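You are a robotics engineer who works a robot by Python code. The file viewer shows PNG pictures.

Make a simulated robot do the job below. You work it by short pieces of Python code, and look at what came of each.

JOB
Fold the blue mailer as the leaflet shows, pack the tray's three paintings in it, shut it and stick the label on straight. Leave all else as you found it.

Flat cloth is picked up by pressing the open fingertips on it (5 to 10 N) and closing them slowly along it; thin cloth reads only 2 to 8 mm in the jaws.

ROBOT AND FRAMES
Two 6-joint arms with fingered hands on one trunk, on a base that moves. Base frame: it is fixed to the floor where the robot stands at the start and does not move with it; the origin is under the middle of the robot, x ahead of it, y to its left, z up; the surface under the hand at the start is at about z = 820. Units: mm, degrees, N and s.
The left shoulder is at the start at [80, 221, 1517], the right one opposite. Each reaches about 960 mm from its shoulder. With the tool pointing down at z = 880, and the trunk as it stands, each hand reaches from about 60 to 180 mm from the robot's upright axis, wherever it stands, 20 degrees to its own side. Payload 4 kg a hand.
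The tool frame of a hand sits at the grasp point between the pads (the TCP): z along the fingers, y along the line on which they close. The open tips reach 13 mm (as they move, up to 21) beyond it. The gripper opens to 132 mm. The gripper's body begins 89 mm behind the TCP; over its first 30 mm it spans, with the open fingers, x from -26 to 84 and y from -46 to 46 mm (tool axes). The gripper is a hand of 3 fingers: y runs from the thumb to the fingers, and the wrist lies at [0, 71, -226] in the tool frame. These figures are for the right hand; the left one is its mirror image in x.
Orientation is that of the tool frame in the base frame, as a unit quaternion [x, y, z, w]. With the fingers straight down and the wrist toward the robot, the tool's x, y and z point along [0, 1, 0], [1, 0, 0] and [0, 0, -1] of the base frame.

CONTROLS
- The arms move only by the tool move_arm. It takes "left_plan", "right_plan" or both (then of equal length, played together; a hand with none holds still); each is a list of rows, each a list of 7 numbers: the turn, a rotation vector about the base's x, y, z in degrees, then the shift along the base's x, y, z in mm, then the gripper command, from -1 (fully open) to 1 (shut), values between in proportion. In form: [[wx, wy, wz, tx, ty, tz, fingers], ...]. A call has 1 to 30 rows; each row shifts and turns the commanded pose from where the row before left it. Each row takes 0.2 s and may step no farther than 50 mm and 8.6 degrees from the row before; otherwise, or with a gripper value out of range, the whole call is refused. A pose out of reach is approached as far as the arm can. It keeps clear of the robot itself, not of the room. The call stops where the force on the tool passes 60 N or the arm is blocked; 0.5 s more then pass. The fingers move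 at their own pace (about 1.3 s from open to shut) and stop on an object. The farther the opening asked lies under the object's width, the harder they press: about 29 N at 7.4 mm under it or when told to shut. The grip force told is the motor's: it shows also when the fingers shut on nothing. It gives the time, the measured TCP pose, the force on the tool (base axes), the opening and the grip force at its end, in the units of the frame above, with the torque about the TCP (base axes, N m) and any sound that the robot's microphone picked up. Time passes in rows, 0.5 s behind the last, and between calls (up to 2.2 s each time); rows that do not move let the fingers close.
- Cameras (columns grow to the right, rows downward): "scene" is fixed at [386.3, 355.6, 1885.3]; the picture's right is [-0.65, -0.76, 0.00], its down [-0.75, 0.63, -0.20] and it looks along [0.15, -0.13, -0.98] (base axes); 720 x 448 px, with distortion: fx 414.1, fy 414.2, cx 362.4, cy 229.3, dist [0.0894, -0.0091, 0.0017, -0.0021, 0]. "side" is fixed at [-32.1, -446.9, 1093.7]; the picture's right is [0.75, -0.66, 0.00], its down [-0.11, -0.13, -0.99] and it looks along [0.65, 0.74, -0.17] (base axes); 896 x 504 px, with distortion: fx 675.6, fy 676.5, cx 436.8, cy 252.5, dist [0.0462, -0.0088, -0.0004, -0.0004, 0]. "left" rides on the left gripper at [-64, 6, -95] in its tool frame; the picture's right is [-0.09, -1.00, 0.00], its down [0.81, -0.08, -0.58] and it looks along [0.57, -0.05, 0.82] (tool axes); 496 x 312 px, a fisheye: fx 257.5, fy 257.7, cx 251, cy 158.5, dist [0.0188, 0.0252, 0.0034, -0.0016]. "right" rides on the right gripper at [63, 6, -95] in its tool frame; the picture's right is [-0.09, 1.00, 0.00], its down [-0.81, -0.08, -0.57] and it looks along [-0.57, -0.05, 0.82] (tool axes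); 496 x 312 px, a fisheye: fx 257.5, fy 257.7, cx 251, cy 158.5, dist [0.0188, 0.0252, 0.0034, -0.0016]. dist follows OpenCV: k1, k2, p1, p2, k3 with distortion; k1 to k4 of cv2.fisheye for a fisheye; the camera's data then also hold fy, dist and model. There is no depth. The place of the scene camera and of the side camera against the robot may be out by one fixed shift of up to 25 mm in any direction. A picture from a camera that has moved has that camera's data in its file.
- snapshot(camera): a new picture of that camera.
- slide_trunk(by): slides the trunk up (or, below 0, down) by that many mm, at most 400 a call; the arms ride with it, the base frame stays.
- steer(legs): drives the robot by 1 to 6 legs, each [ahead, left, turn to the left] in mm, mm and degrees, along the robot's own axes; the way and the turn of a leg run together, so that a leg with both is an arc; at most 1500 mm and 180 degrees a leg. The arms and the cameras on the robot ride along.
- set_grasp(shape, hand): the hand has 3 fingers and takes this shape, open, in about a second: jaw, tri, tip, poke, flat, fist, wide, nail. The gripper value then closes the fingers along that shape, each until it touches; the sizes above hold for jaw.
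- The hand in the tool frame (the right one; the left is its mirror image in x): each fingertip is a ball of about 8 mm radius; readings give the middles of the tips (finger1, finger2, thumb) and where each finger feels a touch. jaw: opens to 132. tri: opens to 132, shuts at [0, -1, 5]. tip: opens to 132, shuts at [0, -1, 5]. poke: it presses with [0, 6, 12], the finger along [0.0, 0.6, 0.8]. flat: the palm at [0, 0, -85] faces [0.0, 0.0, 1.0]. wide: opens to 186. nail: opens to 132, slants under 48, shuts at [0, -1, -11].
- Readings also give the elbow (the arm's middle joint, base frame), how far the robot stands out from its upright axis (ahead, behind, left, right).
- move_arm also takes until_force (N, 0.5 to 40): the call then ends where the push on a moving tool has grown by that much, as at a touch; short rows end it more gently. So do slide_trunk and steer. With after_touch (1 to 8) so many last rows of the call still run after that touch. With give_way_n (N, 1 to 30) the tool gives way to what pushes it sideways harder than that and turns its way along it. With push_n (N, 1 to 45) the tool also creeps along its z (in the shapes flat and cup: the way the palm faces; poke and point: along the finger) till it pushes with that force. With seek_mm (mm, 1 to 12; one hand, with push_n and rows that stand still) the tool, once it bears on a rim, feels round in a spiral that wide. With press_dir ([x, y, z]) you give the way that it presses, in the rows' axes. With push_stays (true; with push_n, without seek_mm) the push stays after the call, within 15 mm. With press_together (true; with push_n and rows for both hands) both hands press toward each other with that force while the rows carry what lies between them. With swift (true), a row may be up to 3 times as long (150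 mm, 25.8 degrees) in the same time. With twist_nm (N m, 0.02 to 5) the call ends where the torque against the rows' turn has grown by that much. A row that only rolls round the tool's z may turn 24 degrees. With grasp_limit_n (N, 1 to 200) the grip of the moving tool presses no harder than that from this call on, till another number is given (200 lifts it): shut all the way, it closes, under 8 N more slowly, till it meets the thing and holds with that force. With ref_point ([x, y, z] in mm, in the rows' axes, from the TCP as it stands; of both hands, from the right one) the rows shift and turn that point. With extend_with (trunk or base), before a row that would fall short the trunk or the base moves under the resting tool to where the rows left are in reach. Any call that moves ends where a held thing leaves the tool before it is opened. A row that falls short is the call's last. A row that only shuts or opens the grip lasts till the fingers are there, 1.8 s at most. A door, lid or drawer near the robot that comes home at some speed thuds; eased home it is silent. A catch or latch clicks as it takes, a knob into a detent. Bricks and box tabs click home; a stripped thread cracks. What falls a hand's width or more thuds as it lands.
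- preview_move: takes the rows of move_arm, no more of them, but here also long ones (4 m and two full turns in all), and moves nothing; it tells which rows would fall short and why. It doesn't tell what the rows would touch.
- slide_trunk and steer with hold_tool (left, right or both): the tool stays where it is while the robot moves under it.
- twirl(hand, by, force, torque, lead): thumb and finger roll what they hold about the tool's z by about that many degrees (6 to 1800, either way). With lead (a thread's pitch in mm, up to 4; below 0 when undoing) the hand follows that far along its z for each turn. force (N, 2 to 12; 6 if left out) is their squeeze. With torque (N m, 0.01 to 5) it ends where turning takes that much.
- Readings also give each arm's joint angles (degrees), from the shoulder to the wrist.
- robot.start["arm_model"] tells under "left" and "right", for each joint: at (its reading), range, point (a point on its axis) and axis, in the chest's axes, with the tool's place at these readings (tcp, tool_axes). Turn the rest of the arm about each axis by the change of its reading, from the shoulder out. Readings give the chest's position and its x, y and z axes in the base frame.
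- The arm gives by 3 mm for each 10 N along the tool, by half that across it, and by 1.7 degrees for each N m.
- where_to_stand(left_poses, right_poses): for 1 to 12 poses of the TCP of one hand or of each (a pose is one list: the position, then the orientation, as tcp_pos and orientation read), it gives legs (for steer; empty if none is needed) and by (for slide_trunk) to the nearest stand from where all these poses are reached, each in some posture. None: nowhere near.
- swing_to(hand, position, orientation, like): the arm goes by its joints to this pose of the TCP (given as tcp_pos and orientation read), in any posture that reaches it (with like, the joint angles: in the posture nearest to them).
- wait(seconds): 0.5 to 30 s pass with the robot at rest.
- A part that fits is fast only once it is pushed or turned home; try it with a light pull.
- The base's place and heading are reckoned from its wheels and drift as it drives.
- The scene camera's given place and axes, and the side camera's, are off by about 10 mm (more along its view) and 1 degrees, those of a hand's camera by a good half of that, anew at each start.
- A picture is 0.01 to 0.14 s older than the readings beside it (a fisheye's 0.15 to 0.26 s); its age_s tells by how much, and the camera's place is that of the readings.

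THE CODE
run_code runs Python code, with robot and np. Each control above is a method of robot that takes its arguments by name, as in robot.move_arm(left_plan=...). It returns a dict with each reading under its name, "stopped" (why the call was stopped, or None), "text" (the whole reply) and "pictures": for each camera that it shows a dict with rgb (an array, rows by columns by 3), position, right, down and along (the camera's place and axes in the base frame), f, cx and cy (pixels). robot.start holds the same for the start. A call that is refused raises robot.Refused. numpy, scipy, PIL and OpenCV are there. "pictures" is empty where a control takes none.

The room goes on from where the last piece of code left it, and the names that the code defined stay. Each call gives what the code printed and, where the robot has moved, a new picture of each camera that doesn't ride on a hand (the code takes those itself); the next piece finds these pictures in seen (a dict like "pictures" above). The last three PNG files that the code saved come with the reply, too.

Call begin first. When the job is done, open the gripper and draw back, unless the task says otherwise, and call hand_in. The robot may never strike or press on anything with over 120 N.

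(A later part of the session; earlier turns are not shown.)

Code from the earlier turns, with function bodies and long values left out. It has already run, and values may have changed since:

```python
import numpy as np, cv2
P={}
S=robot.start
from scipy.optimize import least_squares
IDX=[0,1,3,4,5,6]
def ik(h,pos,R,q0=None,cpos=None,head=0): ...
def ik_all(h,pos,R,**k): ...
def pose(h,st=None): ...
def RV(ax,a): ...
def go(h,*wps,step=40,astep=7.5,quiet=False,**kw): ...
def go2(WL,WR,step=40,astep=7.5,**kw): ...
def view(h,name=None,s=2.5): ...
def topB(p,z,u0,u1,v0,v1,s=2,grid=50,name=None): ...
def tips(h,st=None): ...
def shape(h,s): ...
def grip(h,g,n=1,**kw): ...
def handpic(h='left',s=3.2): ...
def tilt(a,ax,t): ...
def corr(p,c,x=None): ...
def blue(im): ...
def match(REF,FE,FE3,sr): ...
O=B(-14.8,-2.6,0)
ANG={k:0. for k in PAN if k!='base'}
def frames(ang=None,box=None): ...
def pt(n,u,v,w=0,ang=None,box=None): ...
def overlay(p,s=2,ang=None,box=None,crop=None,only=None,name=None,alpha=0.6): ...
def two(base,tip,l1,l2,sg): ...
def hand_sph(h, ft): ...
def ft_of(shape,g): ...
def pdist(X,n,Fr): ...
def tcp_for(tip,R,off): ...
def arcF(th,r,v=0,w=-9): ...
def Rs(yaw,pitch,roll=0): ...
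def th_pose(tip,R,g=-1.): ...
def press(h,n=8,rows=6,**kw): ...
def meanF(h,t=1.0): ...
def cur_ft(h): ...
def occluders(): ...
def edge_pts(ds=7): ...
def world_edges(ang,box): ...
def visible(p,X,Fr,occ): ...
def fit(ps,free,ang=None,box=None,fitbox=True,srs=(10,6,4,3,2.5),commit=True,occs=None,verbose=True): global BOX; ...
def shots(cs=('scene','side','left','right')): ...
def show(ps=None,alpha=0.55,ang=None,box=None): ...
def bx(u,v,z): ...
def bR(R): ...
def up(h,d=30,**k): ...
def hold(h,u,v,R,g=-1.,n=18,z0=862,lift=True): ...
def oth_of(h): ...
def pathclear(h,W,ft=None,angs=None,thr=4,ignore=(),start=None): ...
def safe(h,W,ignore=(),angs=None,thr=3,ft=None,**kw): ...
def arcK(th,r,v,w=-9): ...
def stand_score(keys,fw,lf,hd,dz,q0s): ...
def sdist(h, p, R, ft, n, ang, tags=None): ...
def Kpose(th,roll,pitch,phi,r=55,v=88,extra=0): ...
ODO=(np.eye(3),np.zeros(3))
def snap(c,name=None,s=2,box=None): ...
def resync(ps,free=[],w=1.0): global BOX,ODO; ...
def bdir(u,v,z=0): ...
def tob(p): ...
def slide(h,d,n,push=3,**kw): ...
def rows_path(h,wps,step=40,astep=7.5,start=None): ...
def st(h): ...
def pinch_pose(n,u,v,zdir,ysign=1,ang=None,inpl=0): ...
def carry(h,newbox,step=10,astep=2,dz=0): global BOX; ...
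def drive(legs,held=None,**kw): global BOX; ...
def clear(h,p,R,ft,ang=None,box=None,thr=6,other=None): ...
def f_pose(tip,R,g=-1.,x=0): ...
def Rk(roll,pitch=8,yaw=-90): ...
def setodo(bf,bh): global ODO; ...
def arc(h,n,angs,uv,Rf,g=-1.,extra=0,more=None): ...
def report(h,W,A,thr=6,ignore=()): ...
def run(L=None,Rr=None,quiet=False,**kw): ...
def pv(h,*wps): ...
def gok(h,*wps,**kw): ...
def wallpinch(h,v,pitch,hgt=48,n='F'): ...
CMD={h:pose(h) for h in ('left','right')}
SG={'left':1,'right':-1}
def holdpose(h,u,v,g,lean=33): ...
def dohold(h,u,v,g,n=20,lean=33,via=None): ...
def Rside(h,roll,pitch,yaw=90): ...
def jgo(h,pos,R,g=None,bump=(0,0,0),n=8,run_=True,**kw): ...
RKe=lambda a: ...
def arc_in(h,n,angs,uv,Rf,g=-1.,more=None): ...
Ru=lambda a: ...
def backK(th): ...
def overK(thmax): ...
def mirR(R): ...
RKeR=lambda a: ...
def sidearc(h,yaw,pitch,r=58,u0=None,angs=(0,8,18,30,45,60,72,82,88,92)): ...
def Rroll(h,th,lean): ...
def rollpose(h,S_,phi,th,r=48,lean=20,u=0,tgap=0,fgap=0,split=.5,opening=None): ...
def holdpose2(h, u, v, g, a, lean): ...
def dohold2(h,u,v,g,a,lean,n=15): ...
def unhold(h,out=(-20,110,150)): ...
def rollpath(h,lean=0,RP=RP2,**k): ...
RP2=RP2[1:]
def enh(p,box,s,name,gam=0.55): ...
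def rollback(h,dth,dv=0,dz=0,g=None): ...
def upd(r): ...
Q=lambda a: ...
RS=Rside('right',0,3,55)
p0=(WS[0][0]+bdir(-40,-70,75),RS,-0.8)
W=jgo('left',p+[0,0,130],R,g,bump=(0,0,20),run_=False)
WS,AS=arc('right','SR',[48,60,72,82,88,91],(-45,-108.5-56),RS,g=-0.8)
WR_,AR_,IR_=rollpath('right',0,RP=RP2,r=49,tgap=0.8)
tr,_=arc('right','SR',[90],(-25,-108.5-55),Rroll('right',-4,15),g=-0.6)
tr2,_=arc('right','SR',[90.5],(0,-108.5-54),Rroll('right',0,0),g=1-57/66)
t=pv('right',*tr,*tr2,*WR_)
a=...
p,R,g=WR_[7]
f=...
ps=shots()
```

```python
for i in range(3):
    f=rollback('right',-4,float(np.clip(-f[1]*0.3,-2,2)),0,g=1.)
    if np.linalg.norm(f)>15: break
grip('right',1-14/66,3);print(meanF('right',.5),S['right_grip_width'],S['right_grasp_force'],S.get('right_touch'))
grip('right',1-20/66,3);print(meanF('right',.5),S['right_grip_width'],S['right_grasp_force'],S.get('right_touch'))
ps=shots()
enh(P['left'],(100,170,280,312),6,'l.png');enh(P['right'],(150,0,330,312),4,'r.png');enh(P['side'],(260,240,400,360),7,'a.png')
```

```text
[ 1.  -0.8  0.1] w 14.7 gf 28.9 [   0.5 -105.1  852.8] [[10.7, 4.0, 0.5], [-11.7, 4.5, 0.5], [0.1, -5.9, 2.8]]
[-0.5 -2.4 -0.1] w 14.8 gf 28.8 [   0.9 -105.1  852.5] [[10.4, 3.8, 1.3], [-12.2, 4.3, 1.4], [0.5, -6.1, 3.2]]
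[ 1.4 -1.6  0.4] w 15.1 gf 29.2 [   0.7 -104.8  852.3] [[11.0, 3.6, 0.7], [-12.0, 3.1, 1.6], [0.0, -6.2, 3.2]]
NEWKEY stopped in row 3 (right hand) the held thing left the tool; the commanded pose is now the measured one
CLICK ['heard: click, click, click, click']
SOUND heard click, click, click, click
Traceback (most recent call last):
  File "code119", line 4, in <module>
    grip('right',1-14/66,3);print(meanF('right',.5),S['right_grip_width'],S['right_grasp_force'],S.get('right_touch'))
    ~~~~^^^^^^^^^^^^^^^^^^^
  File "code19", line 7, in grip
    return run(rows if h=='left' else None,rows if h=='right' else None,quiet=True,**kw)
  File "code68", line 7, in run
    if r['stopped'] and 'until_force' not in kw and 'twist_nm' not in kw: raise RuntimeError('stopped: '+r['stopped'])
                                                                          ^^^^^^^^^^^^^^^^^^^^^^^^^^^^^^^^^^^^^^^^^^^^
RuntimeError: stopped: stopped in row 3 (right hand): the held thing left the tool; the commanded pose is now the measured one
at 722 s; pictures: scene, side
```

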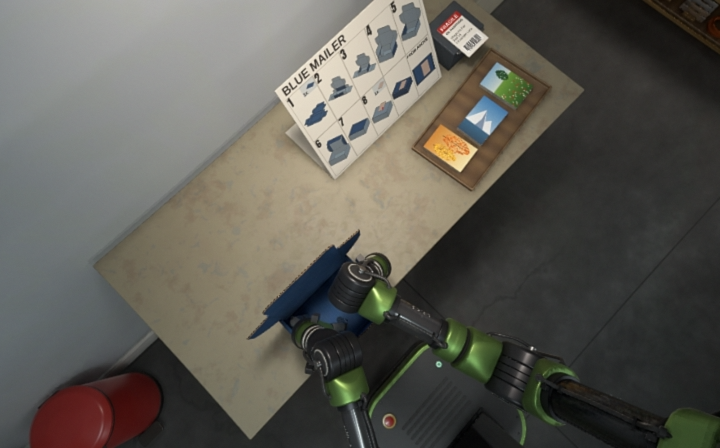

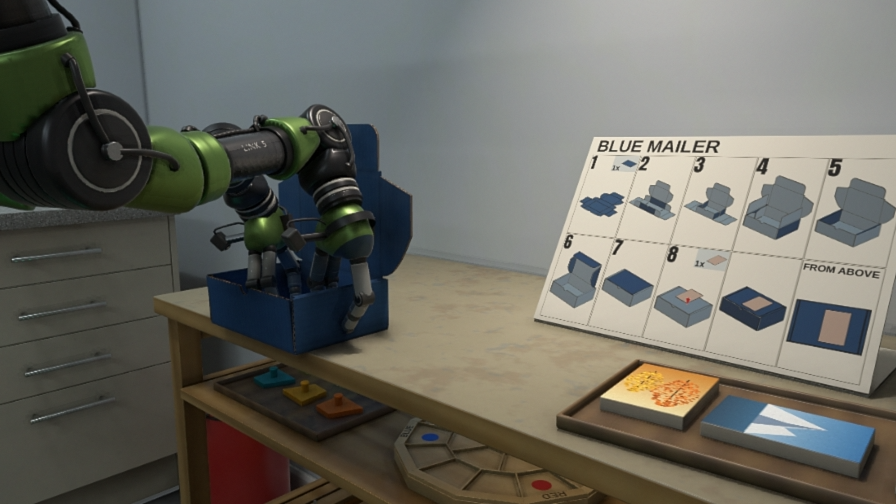

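```python
def soft(fn,*a,**k):
    try: return fn(*a,**k)
    except RuntimeError as e:
        if 'held thing' not in str(e): raise
        print('(release noted)')
soft(grip,'right',1-20/66,3);print(meanF('right',.5),S['right_grip_width'],S['right_grasp_force'],S.get('right_touch'))
soft(grip,'right',1-40/66,3);print(meanF('right',.5),S['right_grip_width'],S['right_grasp_force'],S.get('right_touch'))
ANG.update(SR=90,MR=90,IR=90,eFR=90,eKR=90)
assert not S.get('right_touch')
p,R=CMD['right'];Q=lambda a:RV(bdir(0,1),-a)
safe('right',[(p+bdir(0,-3,30),Q(8)@R),(p+bdir(-10,-8,85),Q(22)@R),(p+bdir(-20,-130,130),Q(28)@R)],ignore=('SR','MR','IR','eFR','eKR'),step=15)
p,R=pose('left');soft(go,'left',(p+[0,0,12],R),step=4,quiet=True)
p,R=pose('left');safe('left',[(p+bdir(-3,-8,20),R),(p+bdir(-5,-10,120),R)],ignore=('base','table'),step=25,thr=1)
ps=shots();fit(ps,['F','K']);show()
```

```text
[-0.   0.3 -0.3] 20.0 0.1 None
[ 0.3 -0.  -0.3] 39.5 0.1 None
fit box [-71.6  23.8  -0.8] {'F': 87.6, 'K': 88.6} med 0.41 n 875
at 732 s; pictures: scene, side, a.png, l.png, r.png
```

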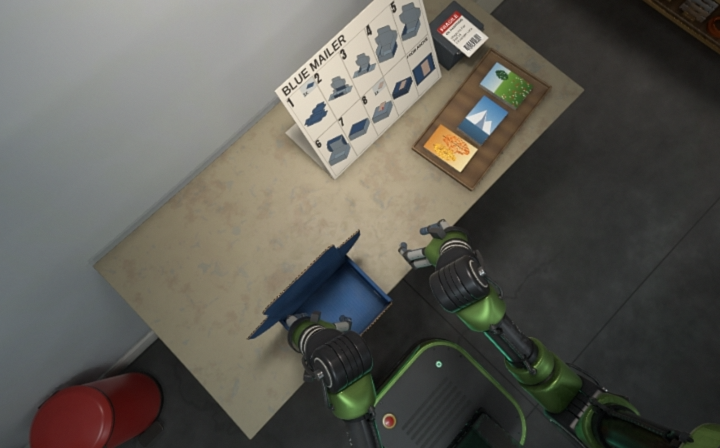

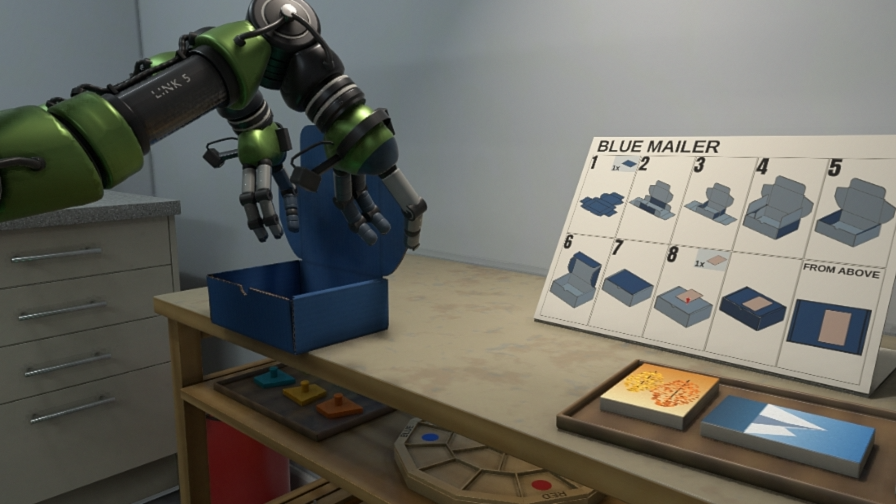

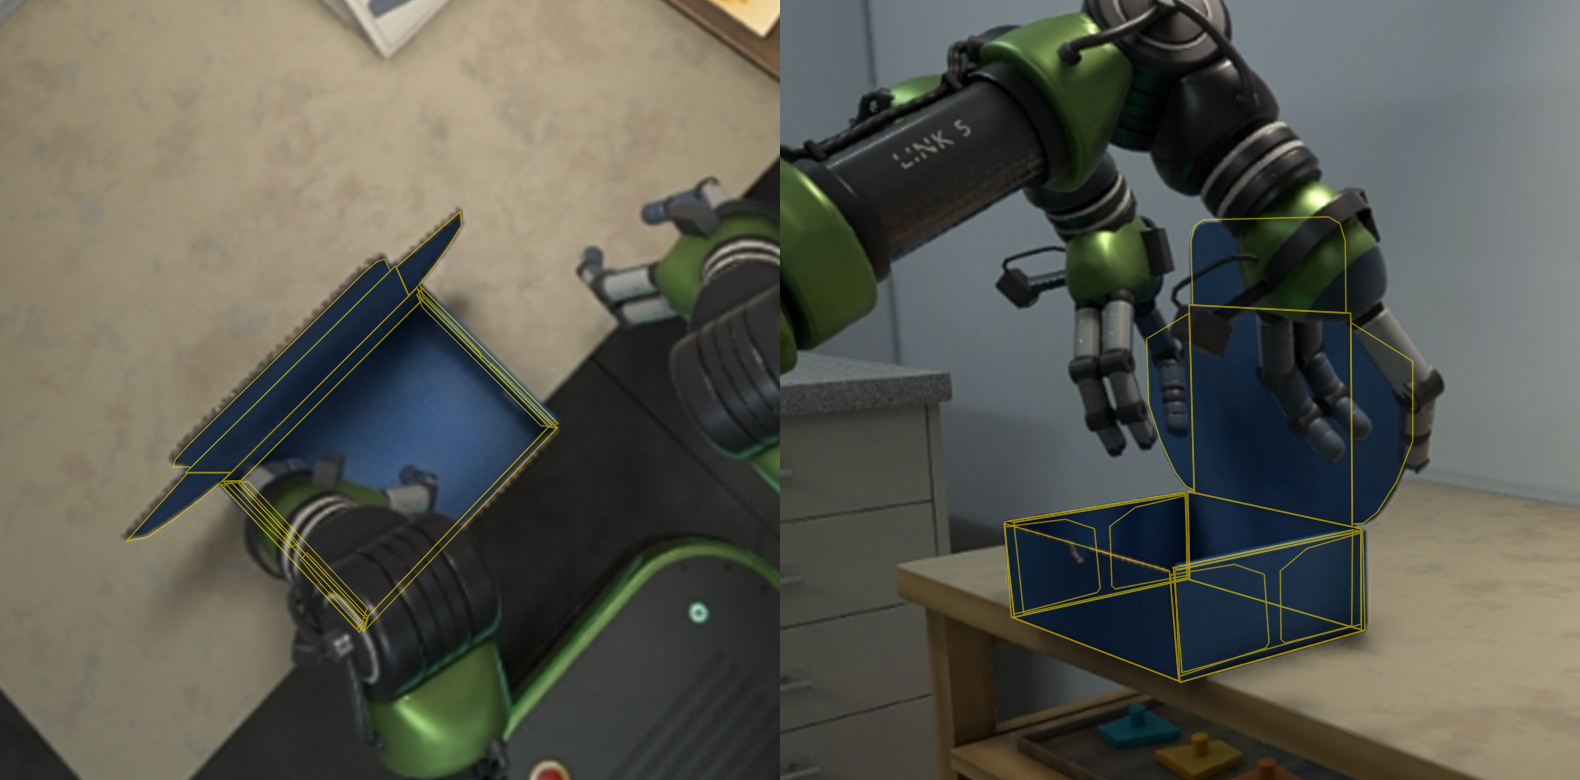

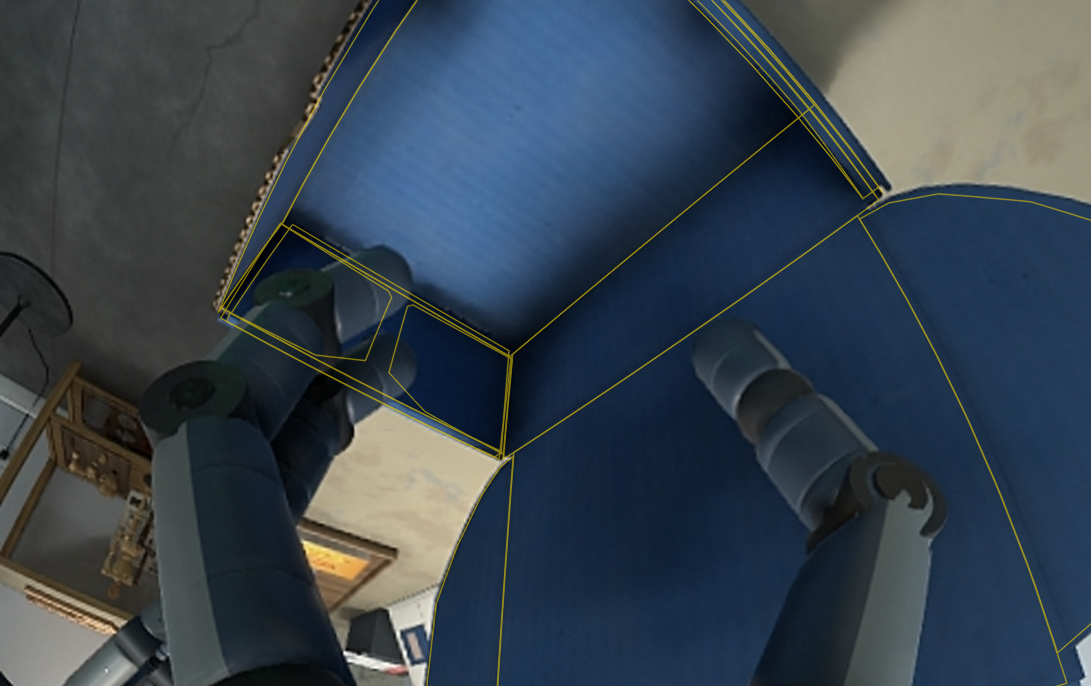

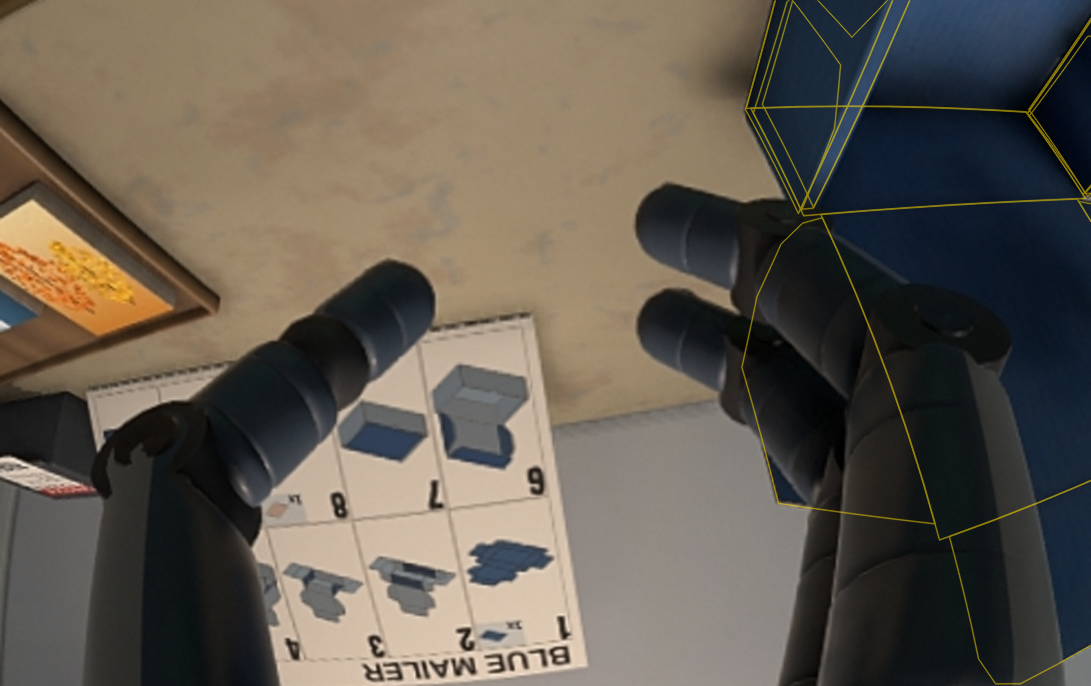

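```python
print(O,ODO)
topB(P['scene'],845,-150,350,-880,-380,2,50,'a.png')
enh(P['side'],(540,340,896,504),4,'l.png',gam=0.8)
```

```text
[497.5 374.1   0. ] (array([[ 1.,  0.,  0.],
       [-0.,  1.,  0.],
       [ 0.,  0.,  1.]]), array([-2.7,  2. ,  0. ]))
at 732 s; pictures: a.png, l.png
```

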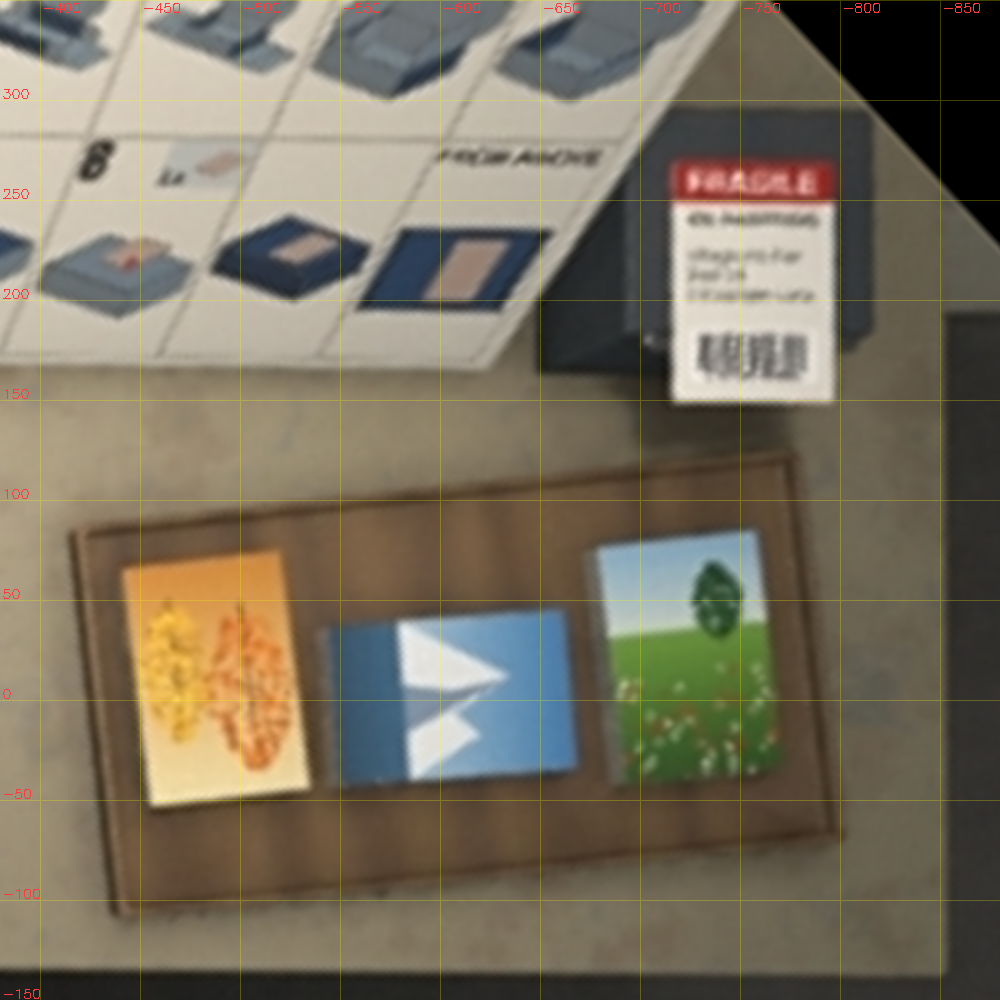

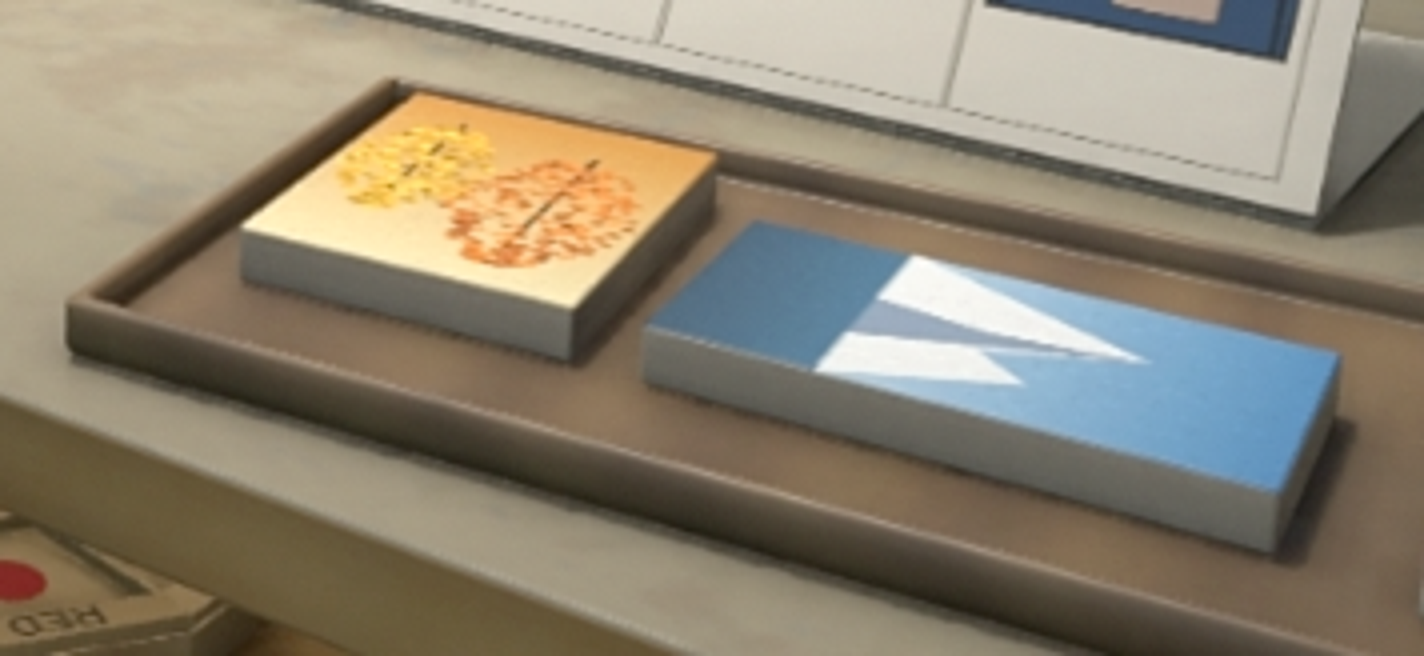

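```python
BOX=np.array([-72.3,24.3,-1.2]);ANG.update(F=88.7,K=88.7,lid=0)
def Tpose(T,h='right',v=68,d=36,inpl=0,more=None):
    an={'T':T};an.update(more or {});Rn,_=frames(an)['T'];s=SG[h]
    z=-s*Rn[:,1]*np.cos(np.radians(inpl))-Rn[:,0]*np.sin(np.radians(inpl));y=-Rn[:,2];R=np.c_[np.cross(y,z),y,z]
    return pt('T',298.4+d,s*v,0,an)-R@[0,-0.5,4.5],R
q=np.array(S['right_joint angles'],float)
for T in (0,30,60,90,118):
    p,R=Tpose(T);sol=ik_all('right',p,R)
    print(T,np.round(tob(p)),[np.round(s)[IDX] for s in sol],{k:v for k,v in clear('right',p,R,ft_of('jaw',0.95),{'T':T},thr=8).items()})
print(q)
p,R,g=holdpose('left',-3,25,0.1);print(clear('left',p,R,ft_of('jaw',g),{'T':118},thr=12))
```

```text
0 [  82.  -73. 1080.] [] {'T:f3': 1.0, 'T:t3': 1.0}
30 [  64.  -73. 1076.] [] {'T:f3': 1.0, 'T:t3': 1.0}
60 [  51.  -73. 1063.] [] {'T:f3': 1.0, 'T:t3': 1.0}
90 [  45.  -73. 1046.] [array([  12.,   18.,   83.,   51., -106.,  -87.]), array([  12.,   18.,   83., -129.,  106.,   93.])] {'T:f3': 1.0, 'T:t3': 1.0}
118 [  49.  -73. 1029.] [array([  13.,   13.,   85.,   54.,  -88., -111.]), array([  13.,   13.,   85., -126.,   88.,   69.])] {'lid:t2': 6.0, 'T:f3': 1.0, 'T:t3': 1.0, 'WR:t1': 0.0, 'WR:t2': 1.0}
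[ -1.6  -7.3   0.  125.1 -35.1 -91.2 -87.4]
{'base:f3': 1.0, 'base:t3': 2.0, 'F:cam': 11.0, 'eFL:t1': 7.0, 'eFL:t2': 8.0, 'SL:t1': 10.0, 'SL:t2': 11.0, 'IL:t1': 3.0, 'IL:t2': 4.0, 'table:f3': 3.0, 'table:t3': 4.0}
at 732 s; pictures: none, as the robot has not moved
```

```python
def Tpose(T,h='right',v=68,d=36,inpl=0,more=None,ys=1):
    an={'T':T};an.update(more or {});Rn,_=frames(an)['T'];s=SG[h]
    z=-s*Rn[:,1]*np.cos(np.radians(inpl))-Rn[:,0]*np.sin(np.radians(inpl));y=-ys*Rn[:,2];R=np.c_[np.cross(y,z),y,z]
    return pt('T',298.4+d,s*v,0,an)-R@[0,-0.5,4.5],R
for inpl in (0,25):
  for T in (0,60,118):
    p,R=Tpose(T,inpl=inpl,ys=-1);sol=ik_all('right',p,R)
    print(inpl,T,np.round(tob(p)),[np.round(s)[IDX] for s in sol],{k:v for k,v in clear('right',p,R,ft_of('jaw',0.95),{'T':T},thr=8).items()})
def T2pose(T,h='right',yaw=85,d=46,zt=112,vf=78,tgap=0,more=None):
    an={'T':T};an.update(more or {});Fr=frames(an);Rt,tt=Fr['T'];Rl,tl=Fr['lid'];s=SG[h]
    def ev(x):
        R=RV(bdir(0,1),-x[4])@Rside(h,0,0,yaw);p=bx(*x[:3]);w=x[3]
        F=[(p+R@np.array([xx,w/2+8,4.5])-tt)@Rt for xx in (-12,12)];f=max(F,key=lambda q:q[2])
        Th=(p+R@np.array([0,-w/2-9,3.5])-tl)@Rl
        return [f[0]-298.4-d,s*f[1]-vf,-f[2]-9.5,Th[2]-9.5-tgap,Th[0]-149-zt],(p,R,1-w/66)
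    x=least_squares(lambda x:ev(x)[0],[70,s*80,1040,55,T*0.5-10]).x
    return ev(x)[1],an,np.round(x)
for T,yaw in ((0,86),(25,82),(50,76),(75,70),(100,66),(116,64)):
    w,an,x=T2pose(T,yaw=yaw);qq,e=ik('right',w[0],w[1],[10,10,0,90,40,-100,-70])
    print(T,x,np.round(qq)[IDX],round(e),clear('right',w[0],w[1],ft_of('jaw',w[2]),an,thr=6))
```

```text
0 0 [  81.  -73. 1080.] [array([ 13.,  12.,  85., -95.,  62.,  10.]), array([  13.,   12.,   85.,   85.,  -62., -170.])] {'T:f3': 1.0, 'T:t3': 1.0, 'WR:cam': -6.0}
0 60 [  50.  -73. 1063.] [array([ 13.,  14.,  69., -55.,  84., -64.]), array([ 13.,  14.,  69., 125., -83., 116.])] {'T:f3': 1.0, 'T:t3': 1.0, 'WR:cam': 7.0}
0 118 [  49.  -73. 1028.] [] {'lid:f1': 3.0, 'lid:f2': -4.0, 'lid:f3': 1.0, 'T:f3': 1.0, 'T:t3': 1.0, 'WR:f1': -9.0, 'WR:f2': -8.0, 'WR:f3': 7.0, 'WR:body': 8.0}
25 0 [  81.  -72. 1082.] [array([  10.,   14.,   99.,   56.,  -70., -160.]), array([  10.,   14.,   99., -124.,   70.,   20.])] {'T:f3': 1.0, 'T:t3': 1.0}
25 60 [  48.  -72. 1064.] [array([ 12.,  -1.,  96., -67.,  60., -66.]), array([ 12.,  -1.,  96., 113., -60., 114.])] {'T:f3': 1.0, 'T:t3': 1.0}
25 118 [  47.  -72. 1027.] [array([  11.,   15.,   53.,  132., -111.,   45.]), array([  11.,   15.,   53.,  -48.,  111., -135.])] {'lid:f2': 6.0, 'lid:f3': 7.0, 'T:f3': 1.0, 'T:t3': 1.0, 'WR:f1': 8.0, 'WR:f2': 7.0}
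0 [  87.  -83. 1047.   68.  -22.] [  12.   27.   69.   51. -114.  -72.] 0 {'lid:t3': 0.0, 'T:f2': 4.0, 'T:f3': 0.0, 'WR:t1': 2.0, 'WR:t2': 4.0, 'WR:t3': 3.0}
25 [  76.  -84. 1048.   65.   -9.] [  13.   20.   81.   50. -105.  -77.] 0 {'lid:t3': 0.0, 'T:f2': 5.0, 'T:f3': 0.0, 'WR:t2': 4.0, 'WR:t3': 3.0}
50 [  67.  -85. 1045.   59.    5.] [ 14.  12.  90.  51. -94. -83.] 0 {'lid:t3': 0.0, 'T:f2': 6.0, 'T:f3': 1.0, 'WR:t2': 4.0, 'WR:t3': 3.0}
75 [  59.  -86. 1039.   49.   18.] [ 14.   5.  94.  55. -79. -92.] 0 {'lid:t3': 0.0, 'T:f3': 1.0, 'WR:t2': 3.0, 'WR:t3': 3.0}
100 [  55.  -87. 1029.   36.   31.] [  14.    1.   92.   63.  -66. -106.] 0 {'lid:t2': 3.0, 'lid:t3': 1.0, 'T:f3': 0.0, 'WR:t1': -0.0, 'WR:t2': -0.0, 'WR:t3': 1.0}
116 [  55.  -87. 1023.   26.   40.] [  14.    1.   88.   71.  -60. -118.] 0 {'lid:t2': 1.0, 'lid:t3': -0.0, 'T:f3': 1.0, 'WR:t1': -5.0, 'WR:t2': -4.0, 'WR:t3': -1.0}
at 732 s; pictures: none, as the robot has not moved
```

```python
p,R,g=holdpose('left',-3,20,0.1)
W=jgo('left',p+[0,0,115],R,g,run_=False);print(pathclear('left',W,None,None,3,()),pv('left',*W))
safe('left',W,step=30)
dohold('left',-3,20,0.1,n=18)
def T2pose(T,h='right',yaw=85,d=46,zt=112,vf=78,tgap=0,fgap=0,more=None):
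    an={'T':T};an.update(more or {});Fr=frames(an);Rt,tt=Fr['T'];Rl,tl=Fr['lid'];s=SG[h]
    def ev(x):
        R=RV(bdir(0,1),-x[4])@Rside(h,0,0,yaw);p=bx(*x[:3]);w=x[3]
        F=[(p+R@np.array([xx,w/2+8,4.5])-tt)@Rt for xx in (-12,12)];f=max(F,key=lambda q:q[2])
        Th=(p+R@np.array([0,-w/2-9,3.5])-tl)@Rl
        return [f[0]-298.4-d,s*f[1]-vf,-f[2]-9.5-fgap,Th[2]-9.5-tgap,Th[0]-149-zt],(p,R,1-w/66)
    x=least_squares(lambda x:ev(x)[0],[70,s*80,1040,55,T*0.5-10]).x
    return ev(x)[1],an,np.round(x)
TP=[(0,82,48,85,5,6),(0,82,47,90,0,0),(25,80,46,100,0,0),(50,74,46,108,0,0),(75,68,46,112,0,0),(95,62,46,112,0,0),(109,58,46,112,0,0)]
WT=[];AT=[]
for T,yaw,d,zt,tg,fg in TP:
    w,an,x=T2pose(T,yaw=yaw,d=d,zt=zt,tgap=tg,fgap=fg,vf=76);WT.append(w);AT.append(an)
    qq,e=ik('right',w[0],w[1],[10,10,0,90,40,-100,-70])
    print(T,x,np.round(qq)[IDX],round(e),clear('right',w[0],w[1],ft_of('jaw',w[2]),an,thr=7,other=oth_of('right')))
p0=(WT[0][0]+bdir(0,-115,10),WT[0][1],WT[0][2])
W=jgo('right',p0[0],p0[1],p0[2],bump=(-30,-50,20),run_=False);print(pathclear('right',W,None,None,6,()),pv('right',*W,*WT))
safe('right',W,step=35)
ps=shots();fit(ps,['K','lid']);show()
```

```text
{} None
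left [[-10.0, -18.0, 833.0], [11.0, -17.0, 846.0], [-0.0, 58.0, 836.0]] F [-3.7  1.1 18.7] [[-15.8, 38.3, 13.9], None, [-5.1, -41.4, 13.3]]
0 [  87.  -82. 1035.   99.  -22.] [  12.   25.   72.   50. -111.  -70.] 0 {'lid:t3': 6.0, 'T:f2': 6.0, 'T:f3': 6.0, 'WR:t1': 7.0}
0 [  86.  -82. 1037.   90.  -18.] [  12.   24.   74.   50. -108.  -72.] 0 {'lid:t2': 6.0, 'lid:t3': 0.0, 'T:f2': 1.0, 'T:f3': 0.0, 'WR:t1': 4.0, 'WR:t2': 4.0, 'WR:t3': 4.0}
25 [  76.  -83. 1043.   77.   -8.] [  13.   18.   82.   50. -103.  -77.] 0 {'lid:t2': 6.0, 'lid:t3': 0.0, 'T:f2': 3.0, 'T:f3': 0.0, 'WR:t2': 4.0, 'WR:t3': 4.0}
50 [  66.  -84. 1043.   63.    5.] [ 13.  11.  91.  51. -92. -81.] 0 {'lid:t2': 7.0, 'lid:t3': 1.0, 'T:f2': 4.0, 'T:f3': 1.0, 'WR:t2': 5.0, 'WR:t3': 4.0}
75 [  59.  -85. 1039.   49.   18.] [ 13.   4.  95.  55. -77. -91.] 0 {'lid:t2': 6.0, 'lid:t3': 1.0, 'T:f2': 6.0, 'T:f3': 0.0, 'WR:t2': 4.0, 'WR:t3': 3.0}
95 [  55.  -86. 1031.   39.   29.] [  13.   -1.   94.   62.  -63. -101.] 0 {'lid:t2': 4.0, 'lid:t3': 1.0, 'T:f3': 0.0, 'WR:t1': 4.0, 'WR:t2': 2.0, 'WR:t3': 3.0}
109 [  55.  -86. 1025.   31.   37.] [  12.   -2.   90.   72.  -54. -113.] 0 {'lid:t2': 2.0, 'lid:t3': 0.0, 'T:f3': 0.0, 'WR:t1': 0.0, 'WR:t2': 0.0, 'WR:t3': 1.0}
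Traceback (most recent call last):
  File "code124", line 21, in <module>
    W=jgo('right',p0[0],p0[1],p0[2],bump=(-30,-50,20),run_=False);print(pathclear('right',W,None,None,6,()),pv('right',*W,*WT))
  File "code74", line 3, in jgo
    W=jpath(h,pos,R,n=n,show=False)
  File "code13", line 12, in jpath
    sol=ik_all(h,pos,R);sol=[s for s in sol if np.sign(s[5])==np.sign(q0[5])];qg=min(sol,key=lambda s:np.abs(s-q0).max())
                                                                                 ~~~^^^^^^^^^^^^^^^^^^^^^^^^^^^^^^^^^^^^^
ValueError: min() iterable argument is empty
at 740 s; pictures: scene, side
```

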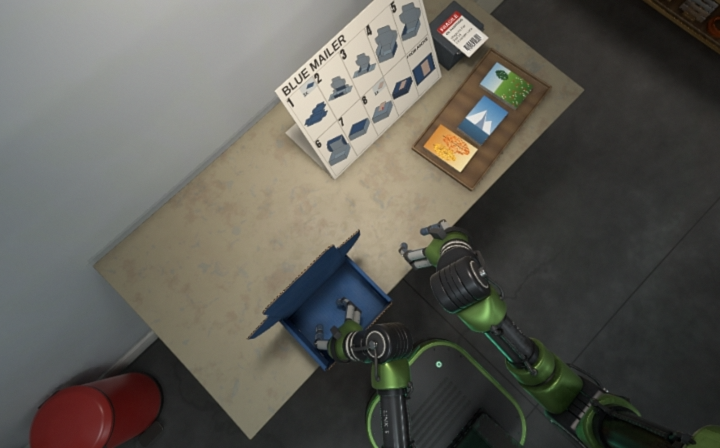

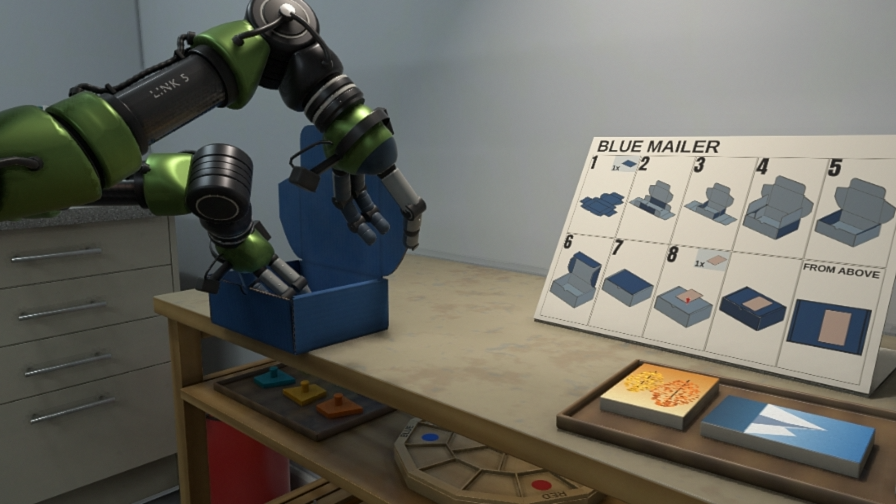

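```python
p,R,g=WT[0]
pA=(p+bdir(-70,-70,5),RV(bdir(0,1),-14)@R,g);pB=(p+bdir(0,-36,0),R,g)
W=jgo('right',pA[0],pA[1],g,bump=(-20,-40,20),run_=False);print(pathclear('right',W+[pB,WT[0]],None,None,6,()),pv('right',*W,pB,*WT))
safe('right',W,step=35);safe('right',[pB],step=12)
ps=shots();fit(ps,['K','lid'],fitbox=False);show()
```

```text
{'WR:t3': (6.0, 8), 'lid:t3': (5.0, 9)} None
fit box [-72.3  24.3  -1.2] {'K': 89.5, 'lid': -1.8} med 0.44 n 759
at 746 s; pictures: scene, side, a.png, l.png, r.png
```

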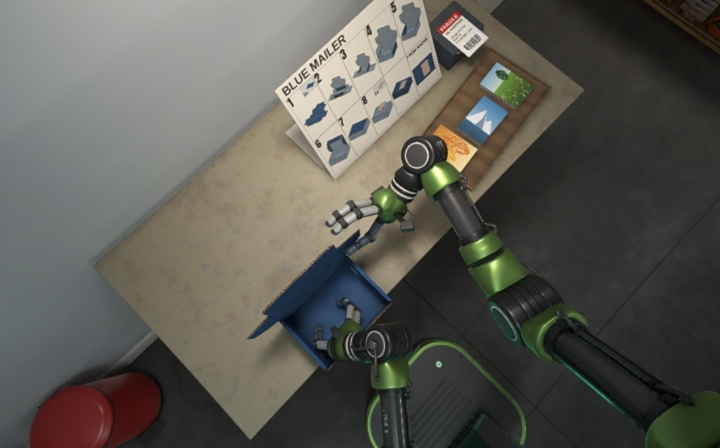

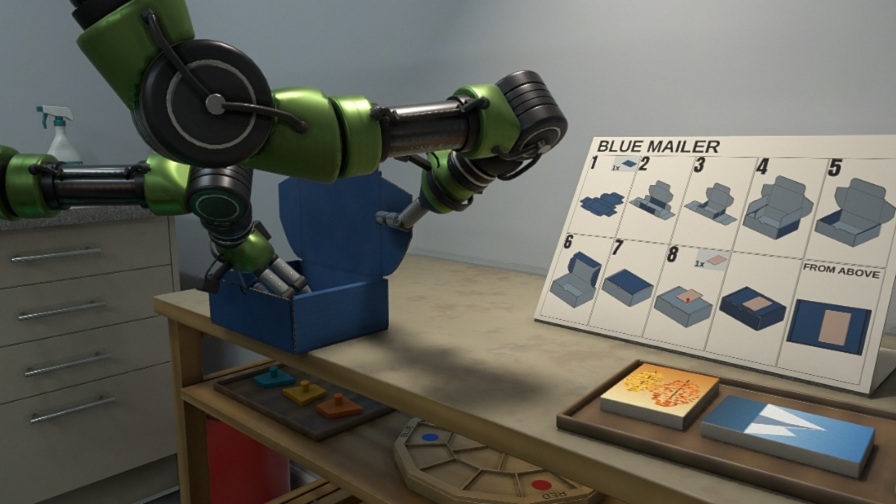

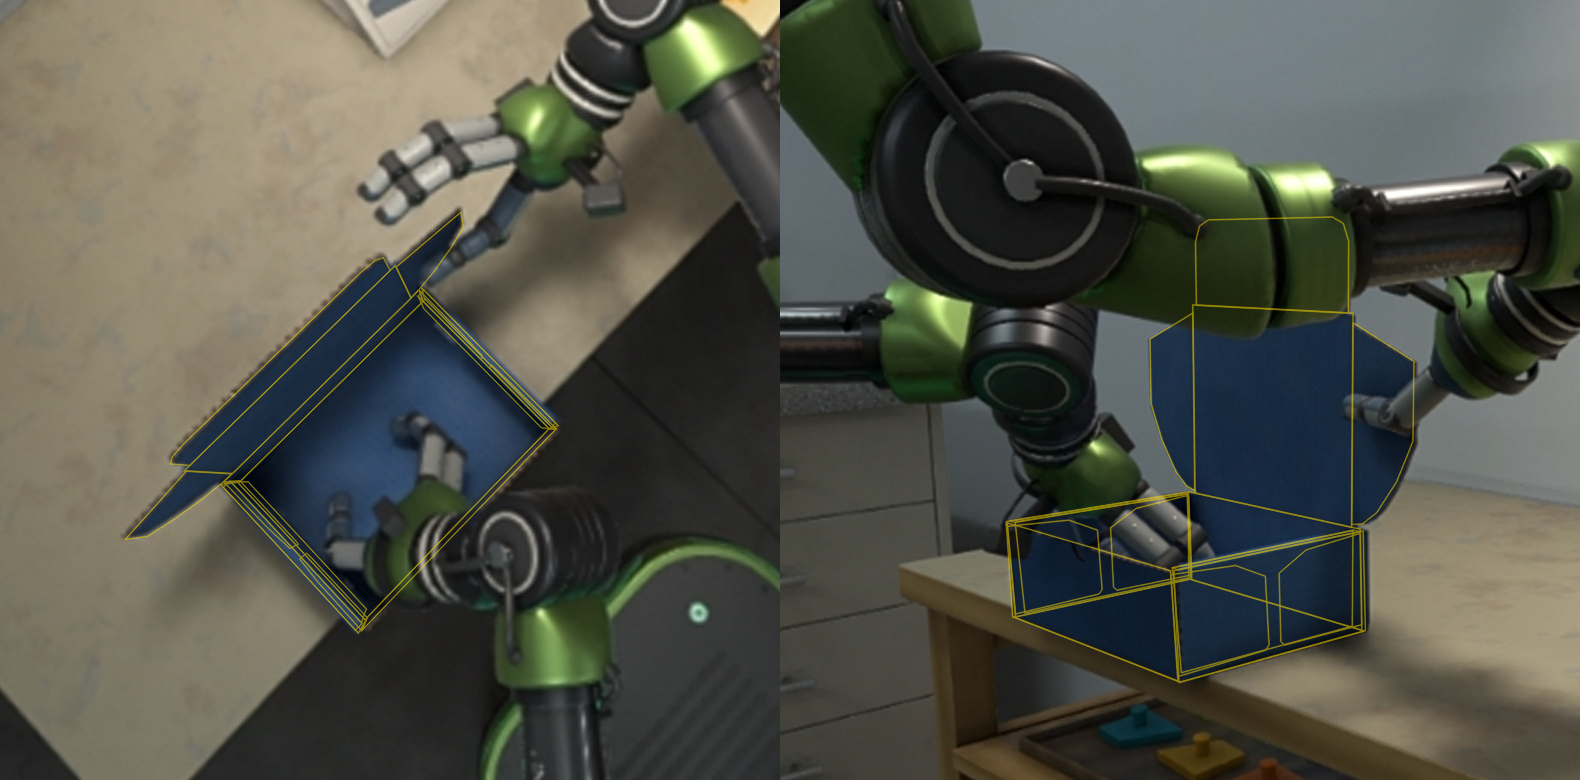

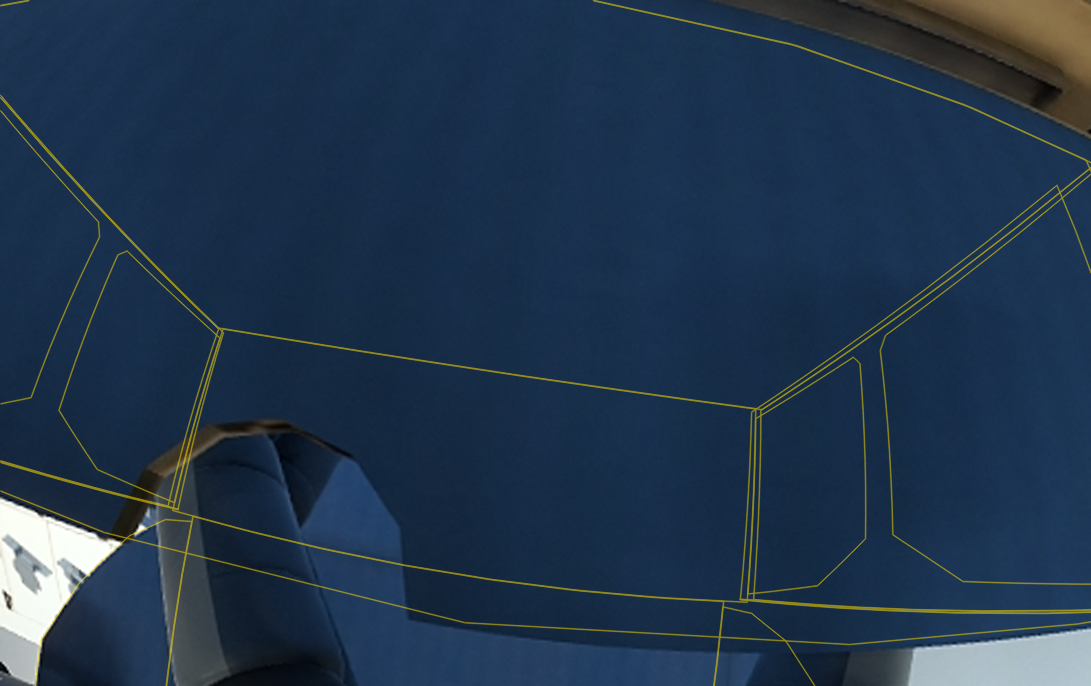

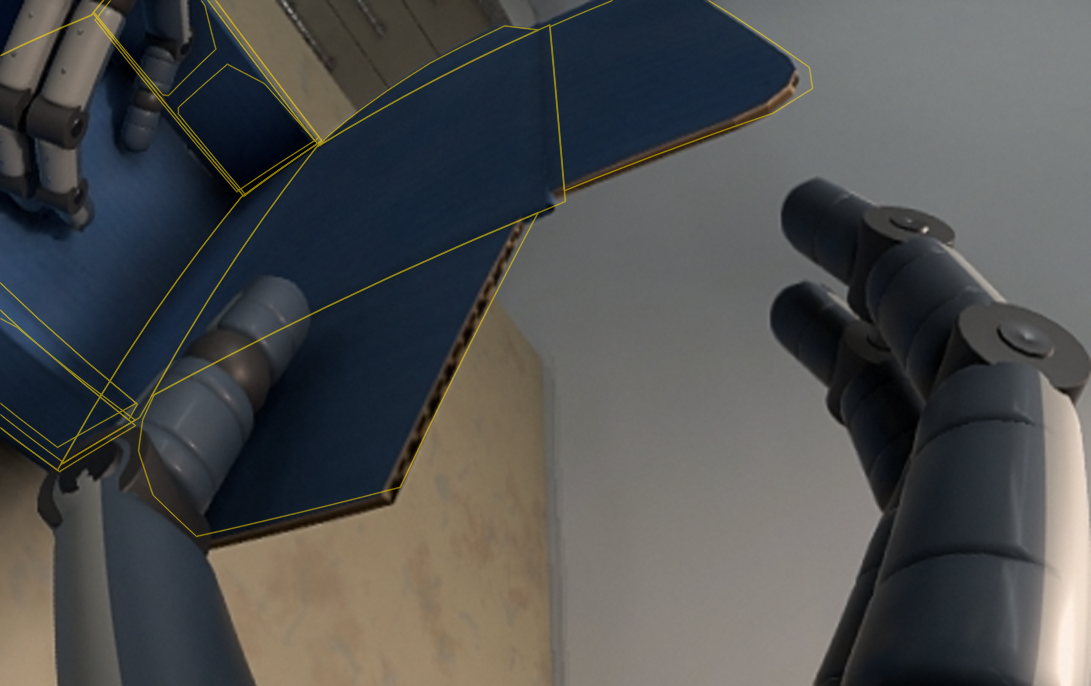

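```python
ANG.update(K=88.7,lid=0)
WT=[(w[0]+[0,0,-2],w[1],w[2]) for w in WT]
gok('right',WT[0],step=6,quiet=True,until_force=3);print(meanF('right',.5),S.get('right_touch'),S['stopped'])
for w,a in zip(WT[1:],AT[1:]):
    soft(gok,'right',w,step=4,astep=3,quiet=True);f=meanF('right',.5)
    print(a,f,S.get('right_touch'),S['right_grip_width'],S['right_grasp_force'])
    if np.linalg.norm(f)>9: break
ps=shots();fit([ps[0],ps[1],ps[3]],['T','lid','WR'],a,fitbox=False,commit=False);show(ang=a)
```

```text
[-0.2 -0.2  0. ] None None
{'T': 0} [ 0.1 -0.5  0.1] [[19.2, 52.0, -4.3], None, [-7.9, -49.1, 6.1]] 84.7 0.1
{'T': 25} [-2.9 -1.8  2.8] [[15.5, 31.5, 4.4], None, [-5.8, -30.1, 7.0]] 47.1 1.0
{'T': 50} [-3.7  0.6  5. ] [[15.9, 37.4, 4.0], None, [-6.1, -45.3, 12.9]] 64.3 0.0
{'T': 75} [-1.6 -1.2  5.6] [[15.1, 26.1, 4.5], None, [-4.9, -17.6, 12.2]] 28.8 0.6
{'T': 95} [-1.1  0.2  4.8] [[14.4, 22.1, 4.0], None, [-5.3, -34.3, 15.3]] 40.0 0.1
(release noted)
{'T': 109} [-0.2 -0.4  2.2] [[13.9, 21.5, 5.2], None, None] 31.8 0.1
fit box [-72.3  24.3  -1.2] {'T': 96.8, 'lid': -2.1, 'WR': -4.8} med 0.52 n 489
at 762 s; pictures: scene, side, a.png, l.png, r.png
```

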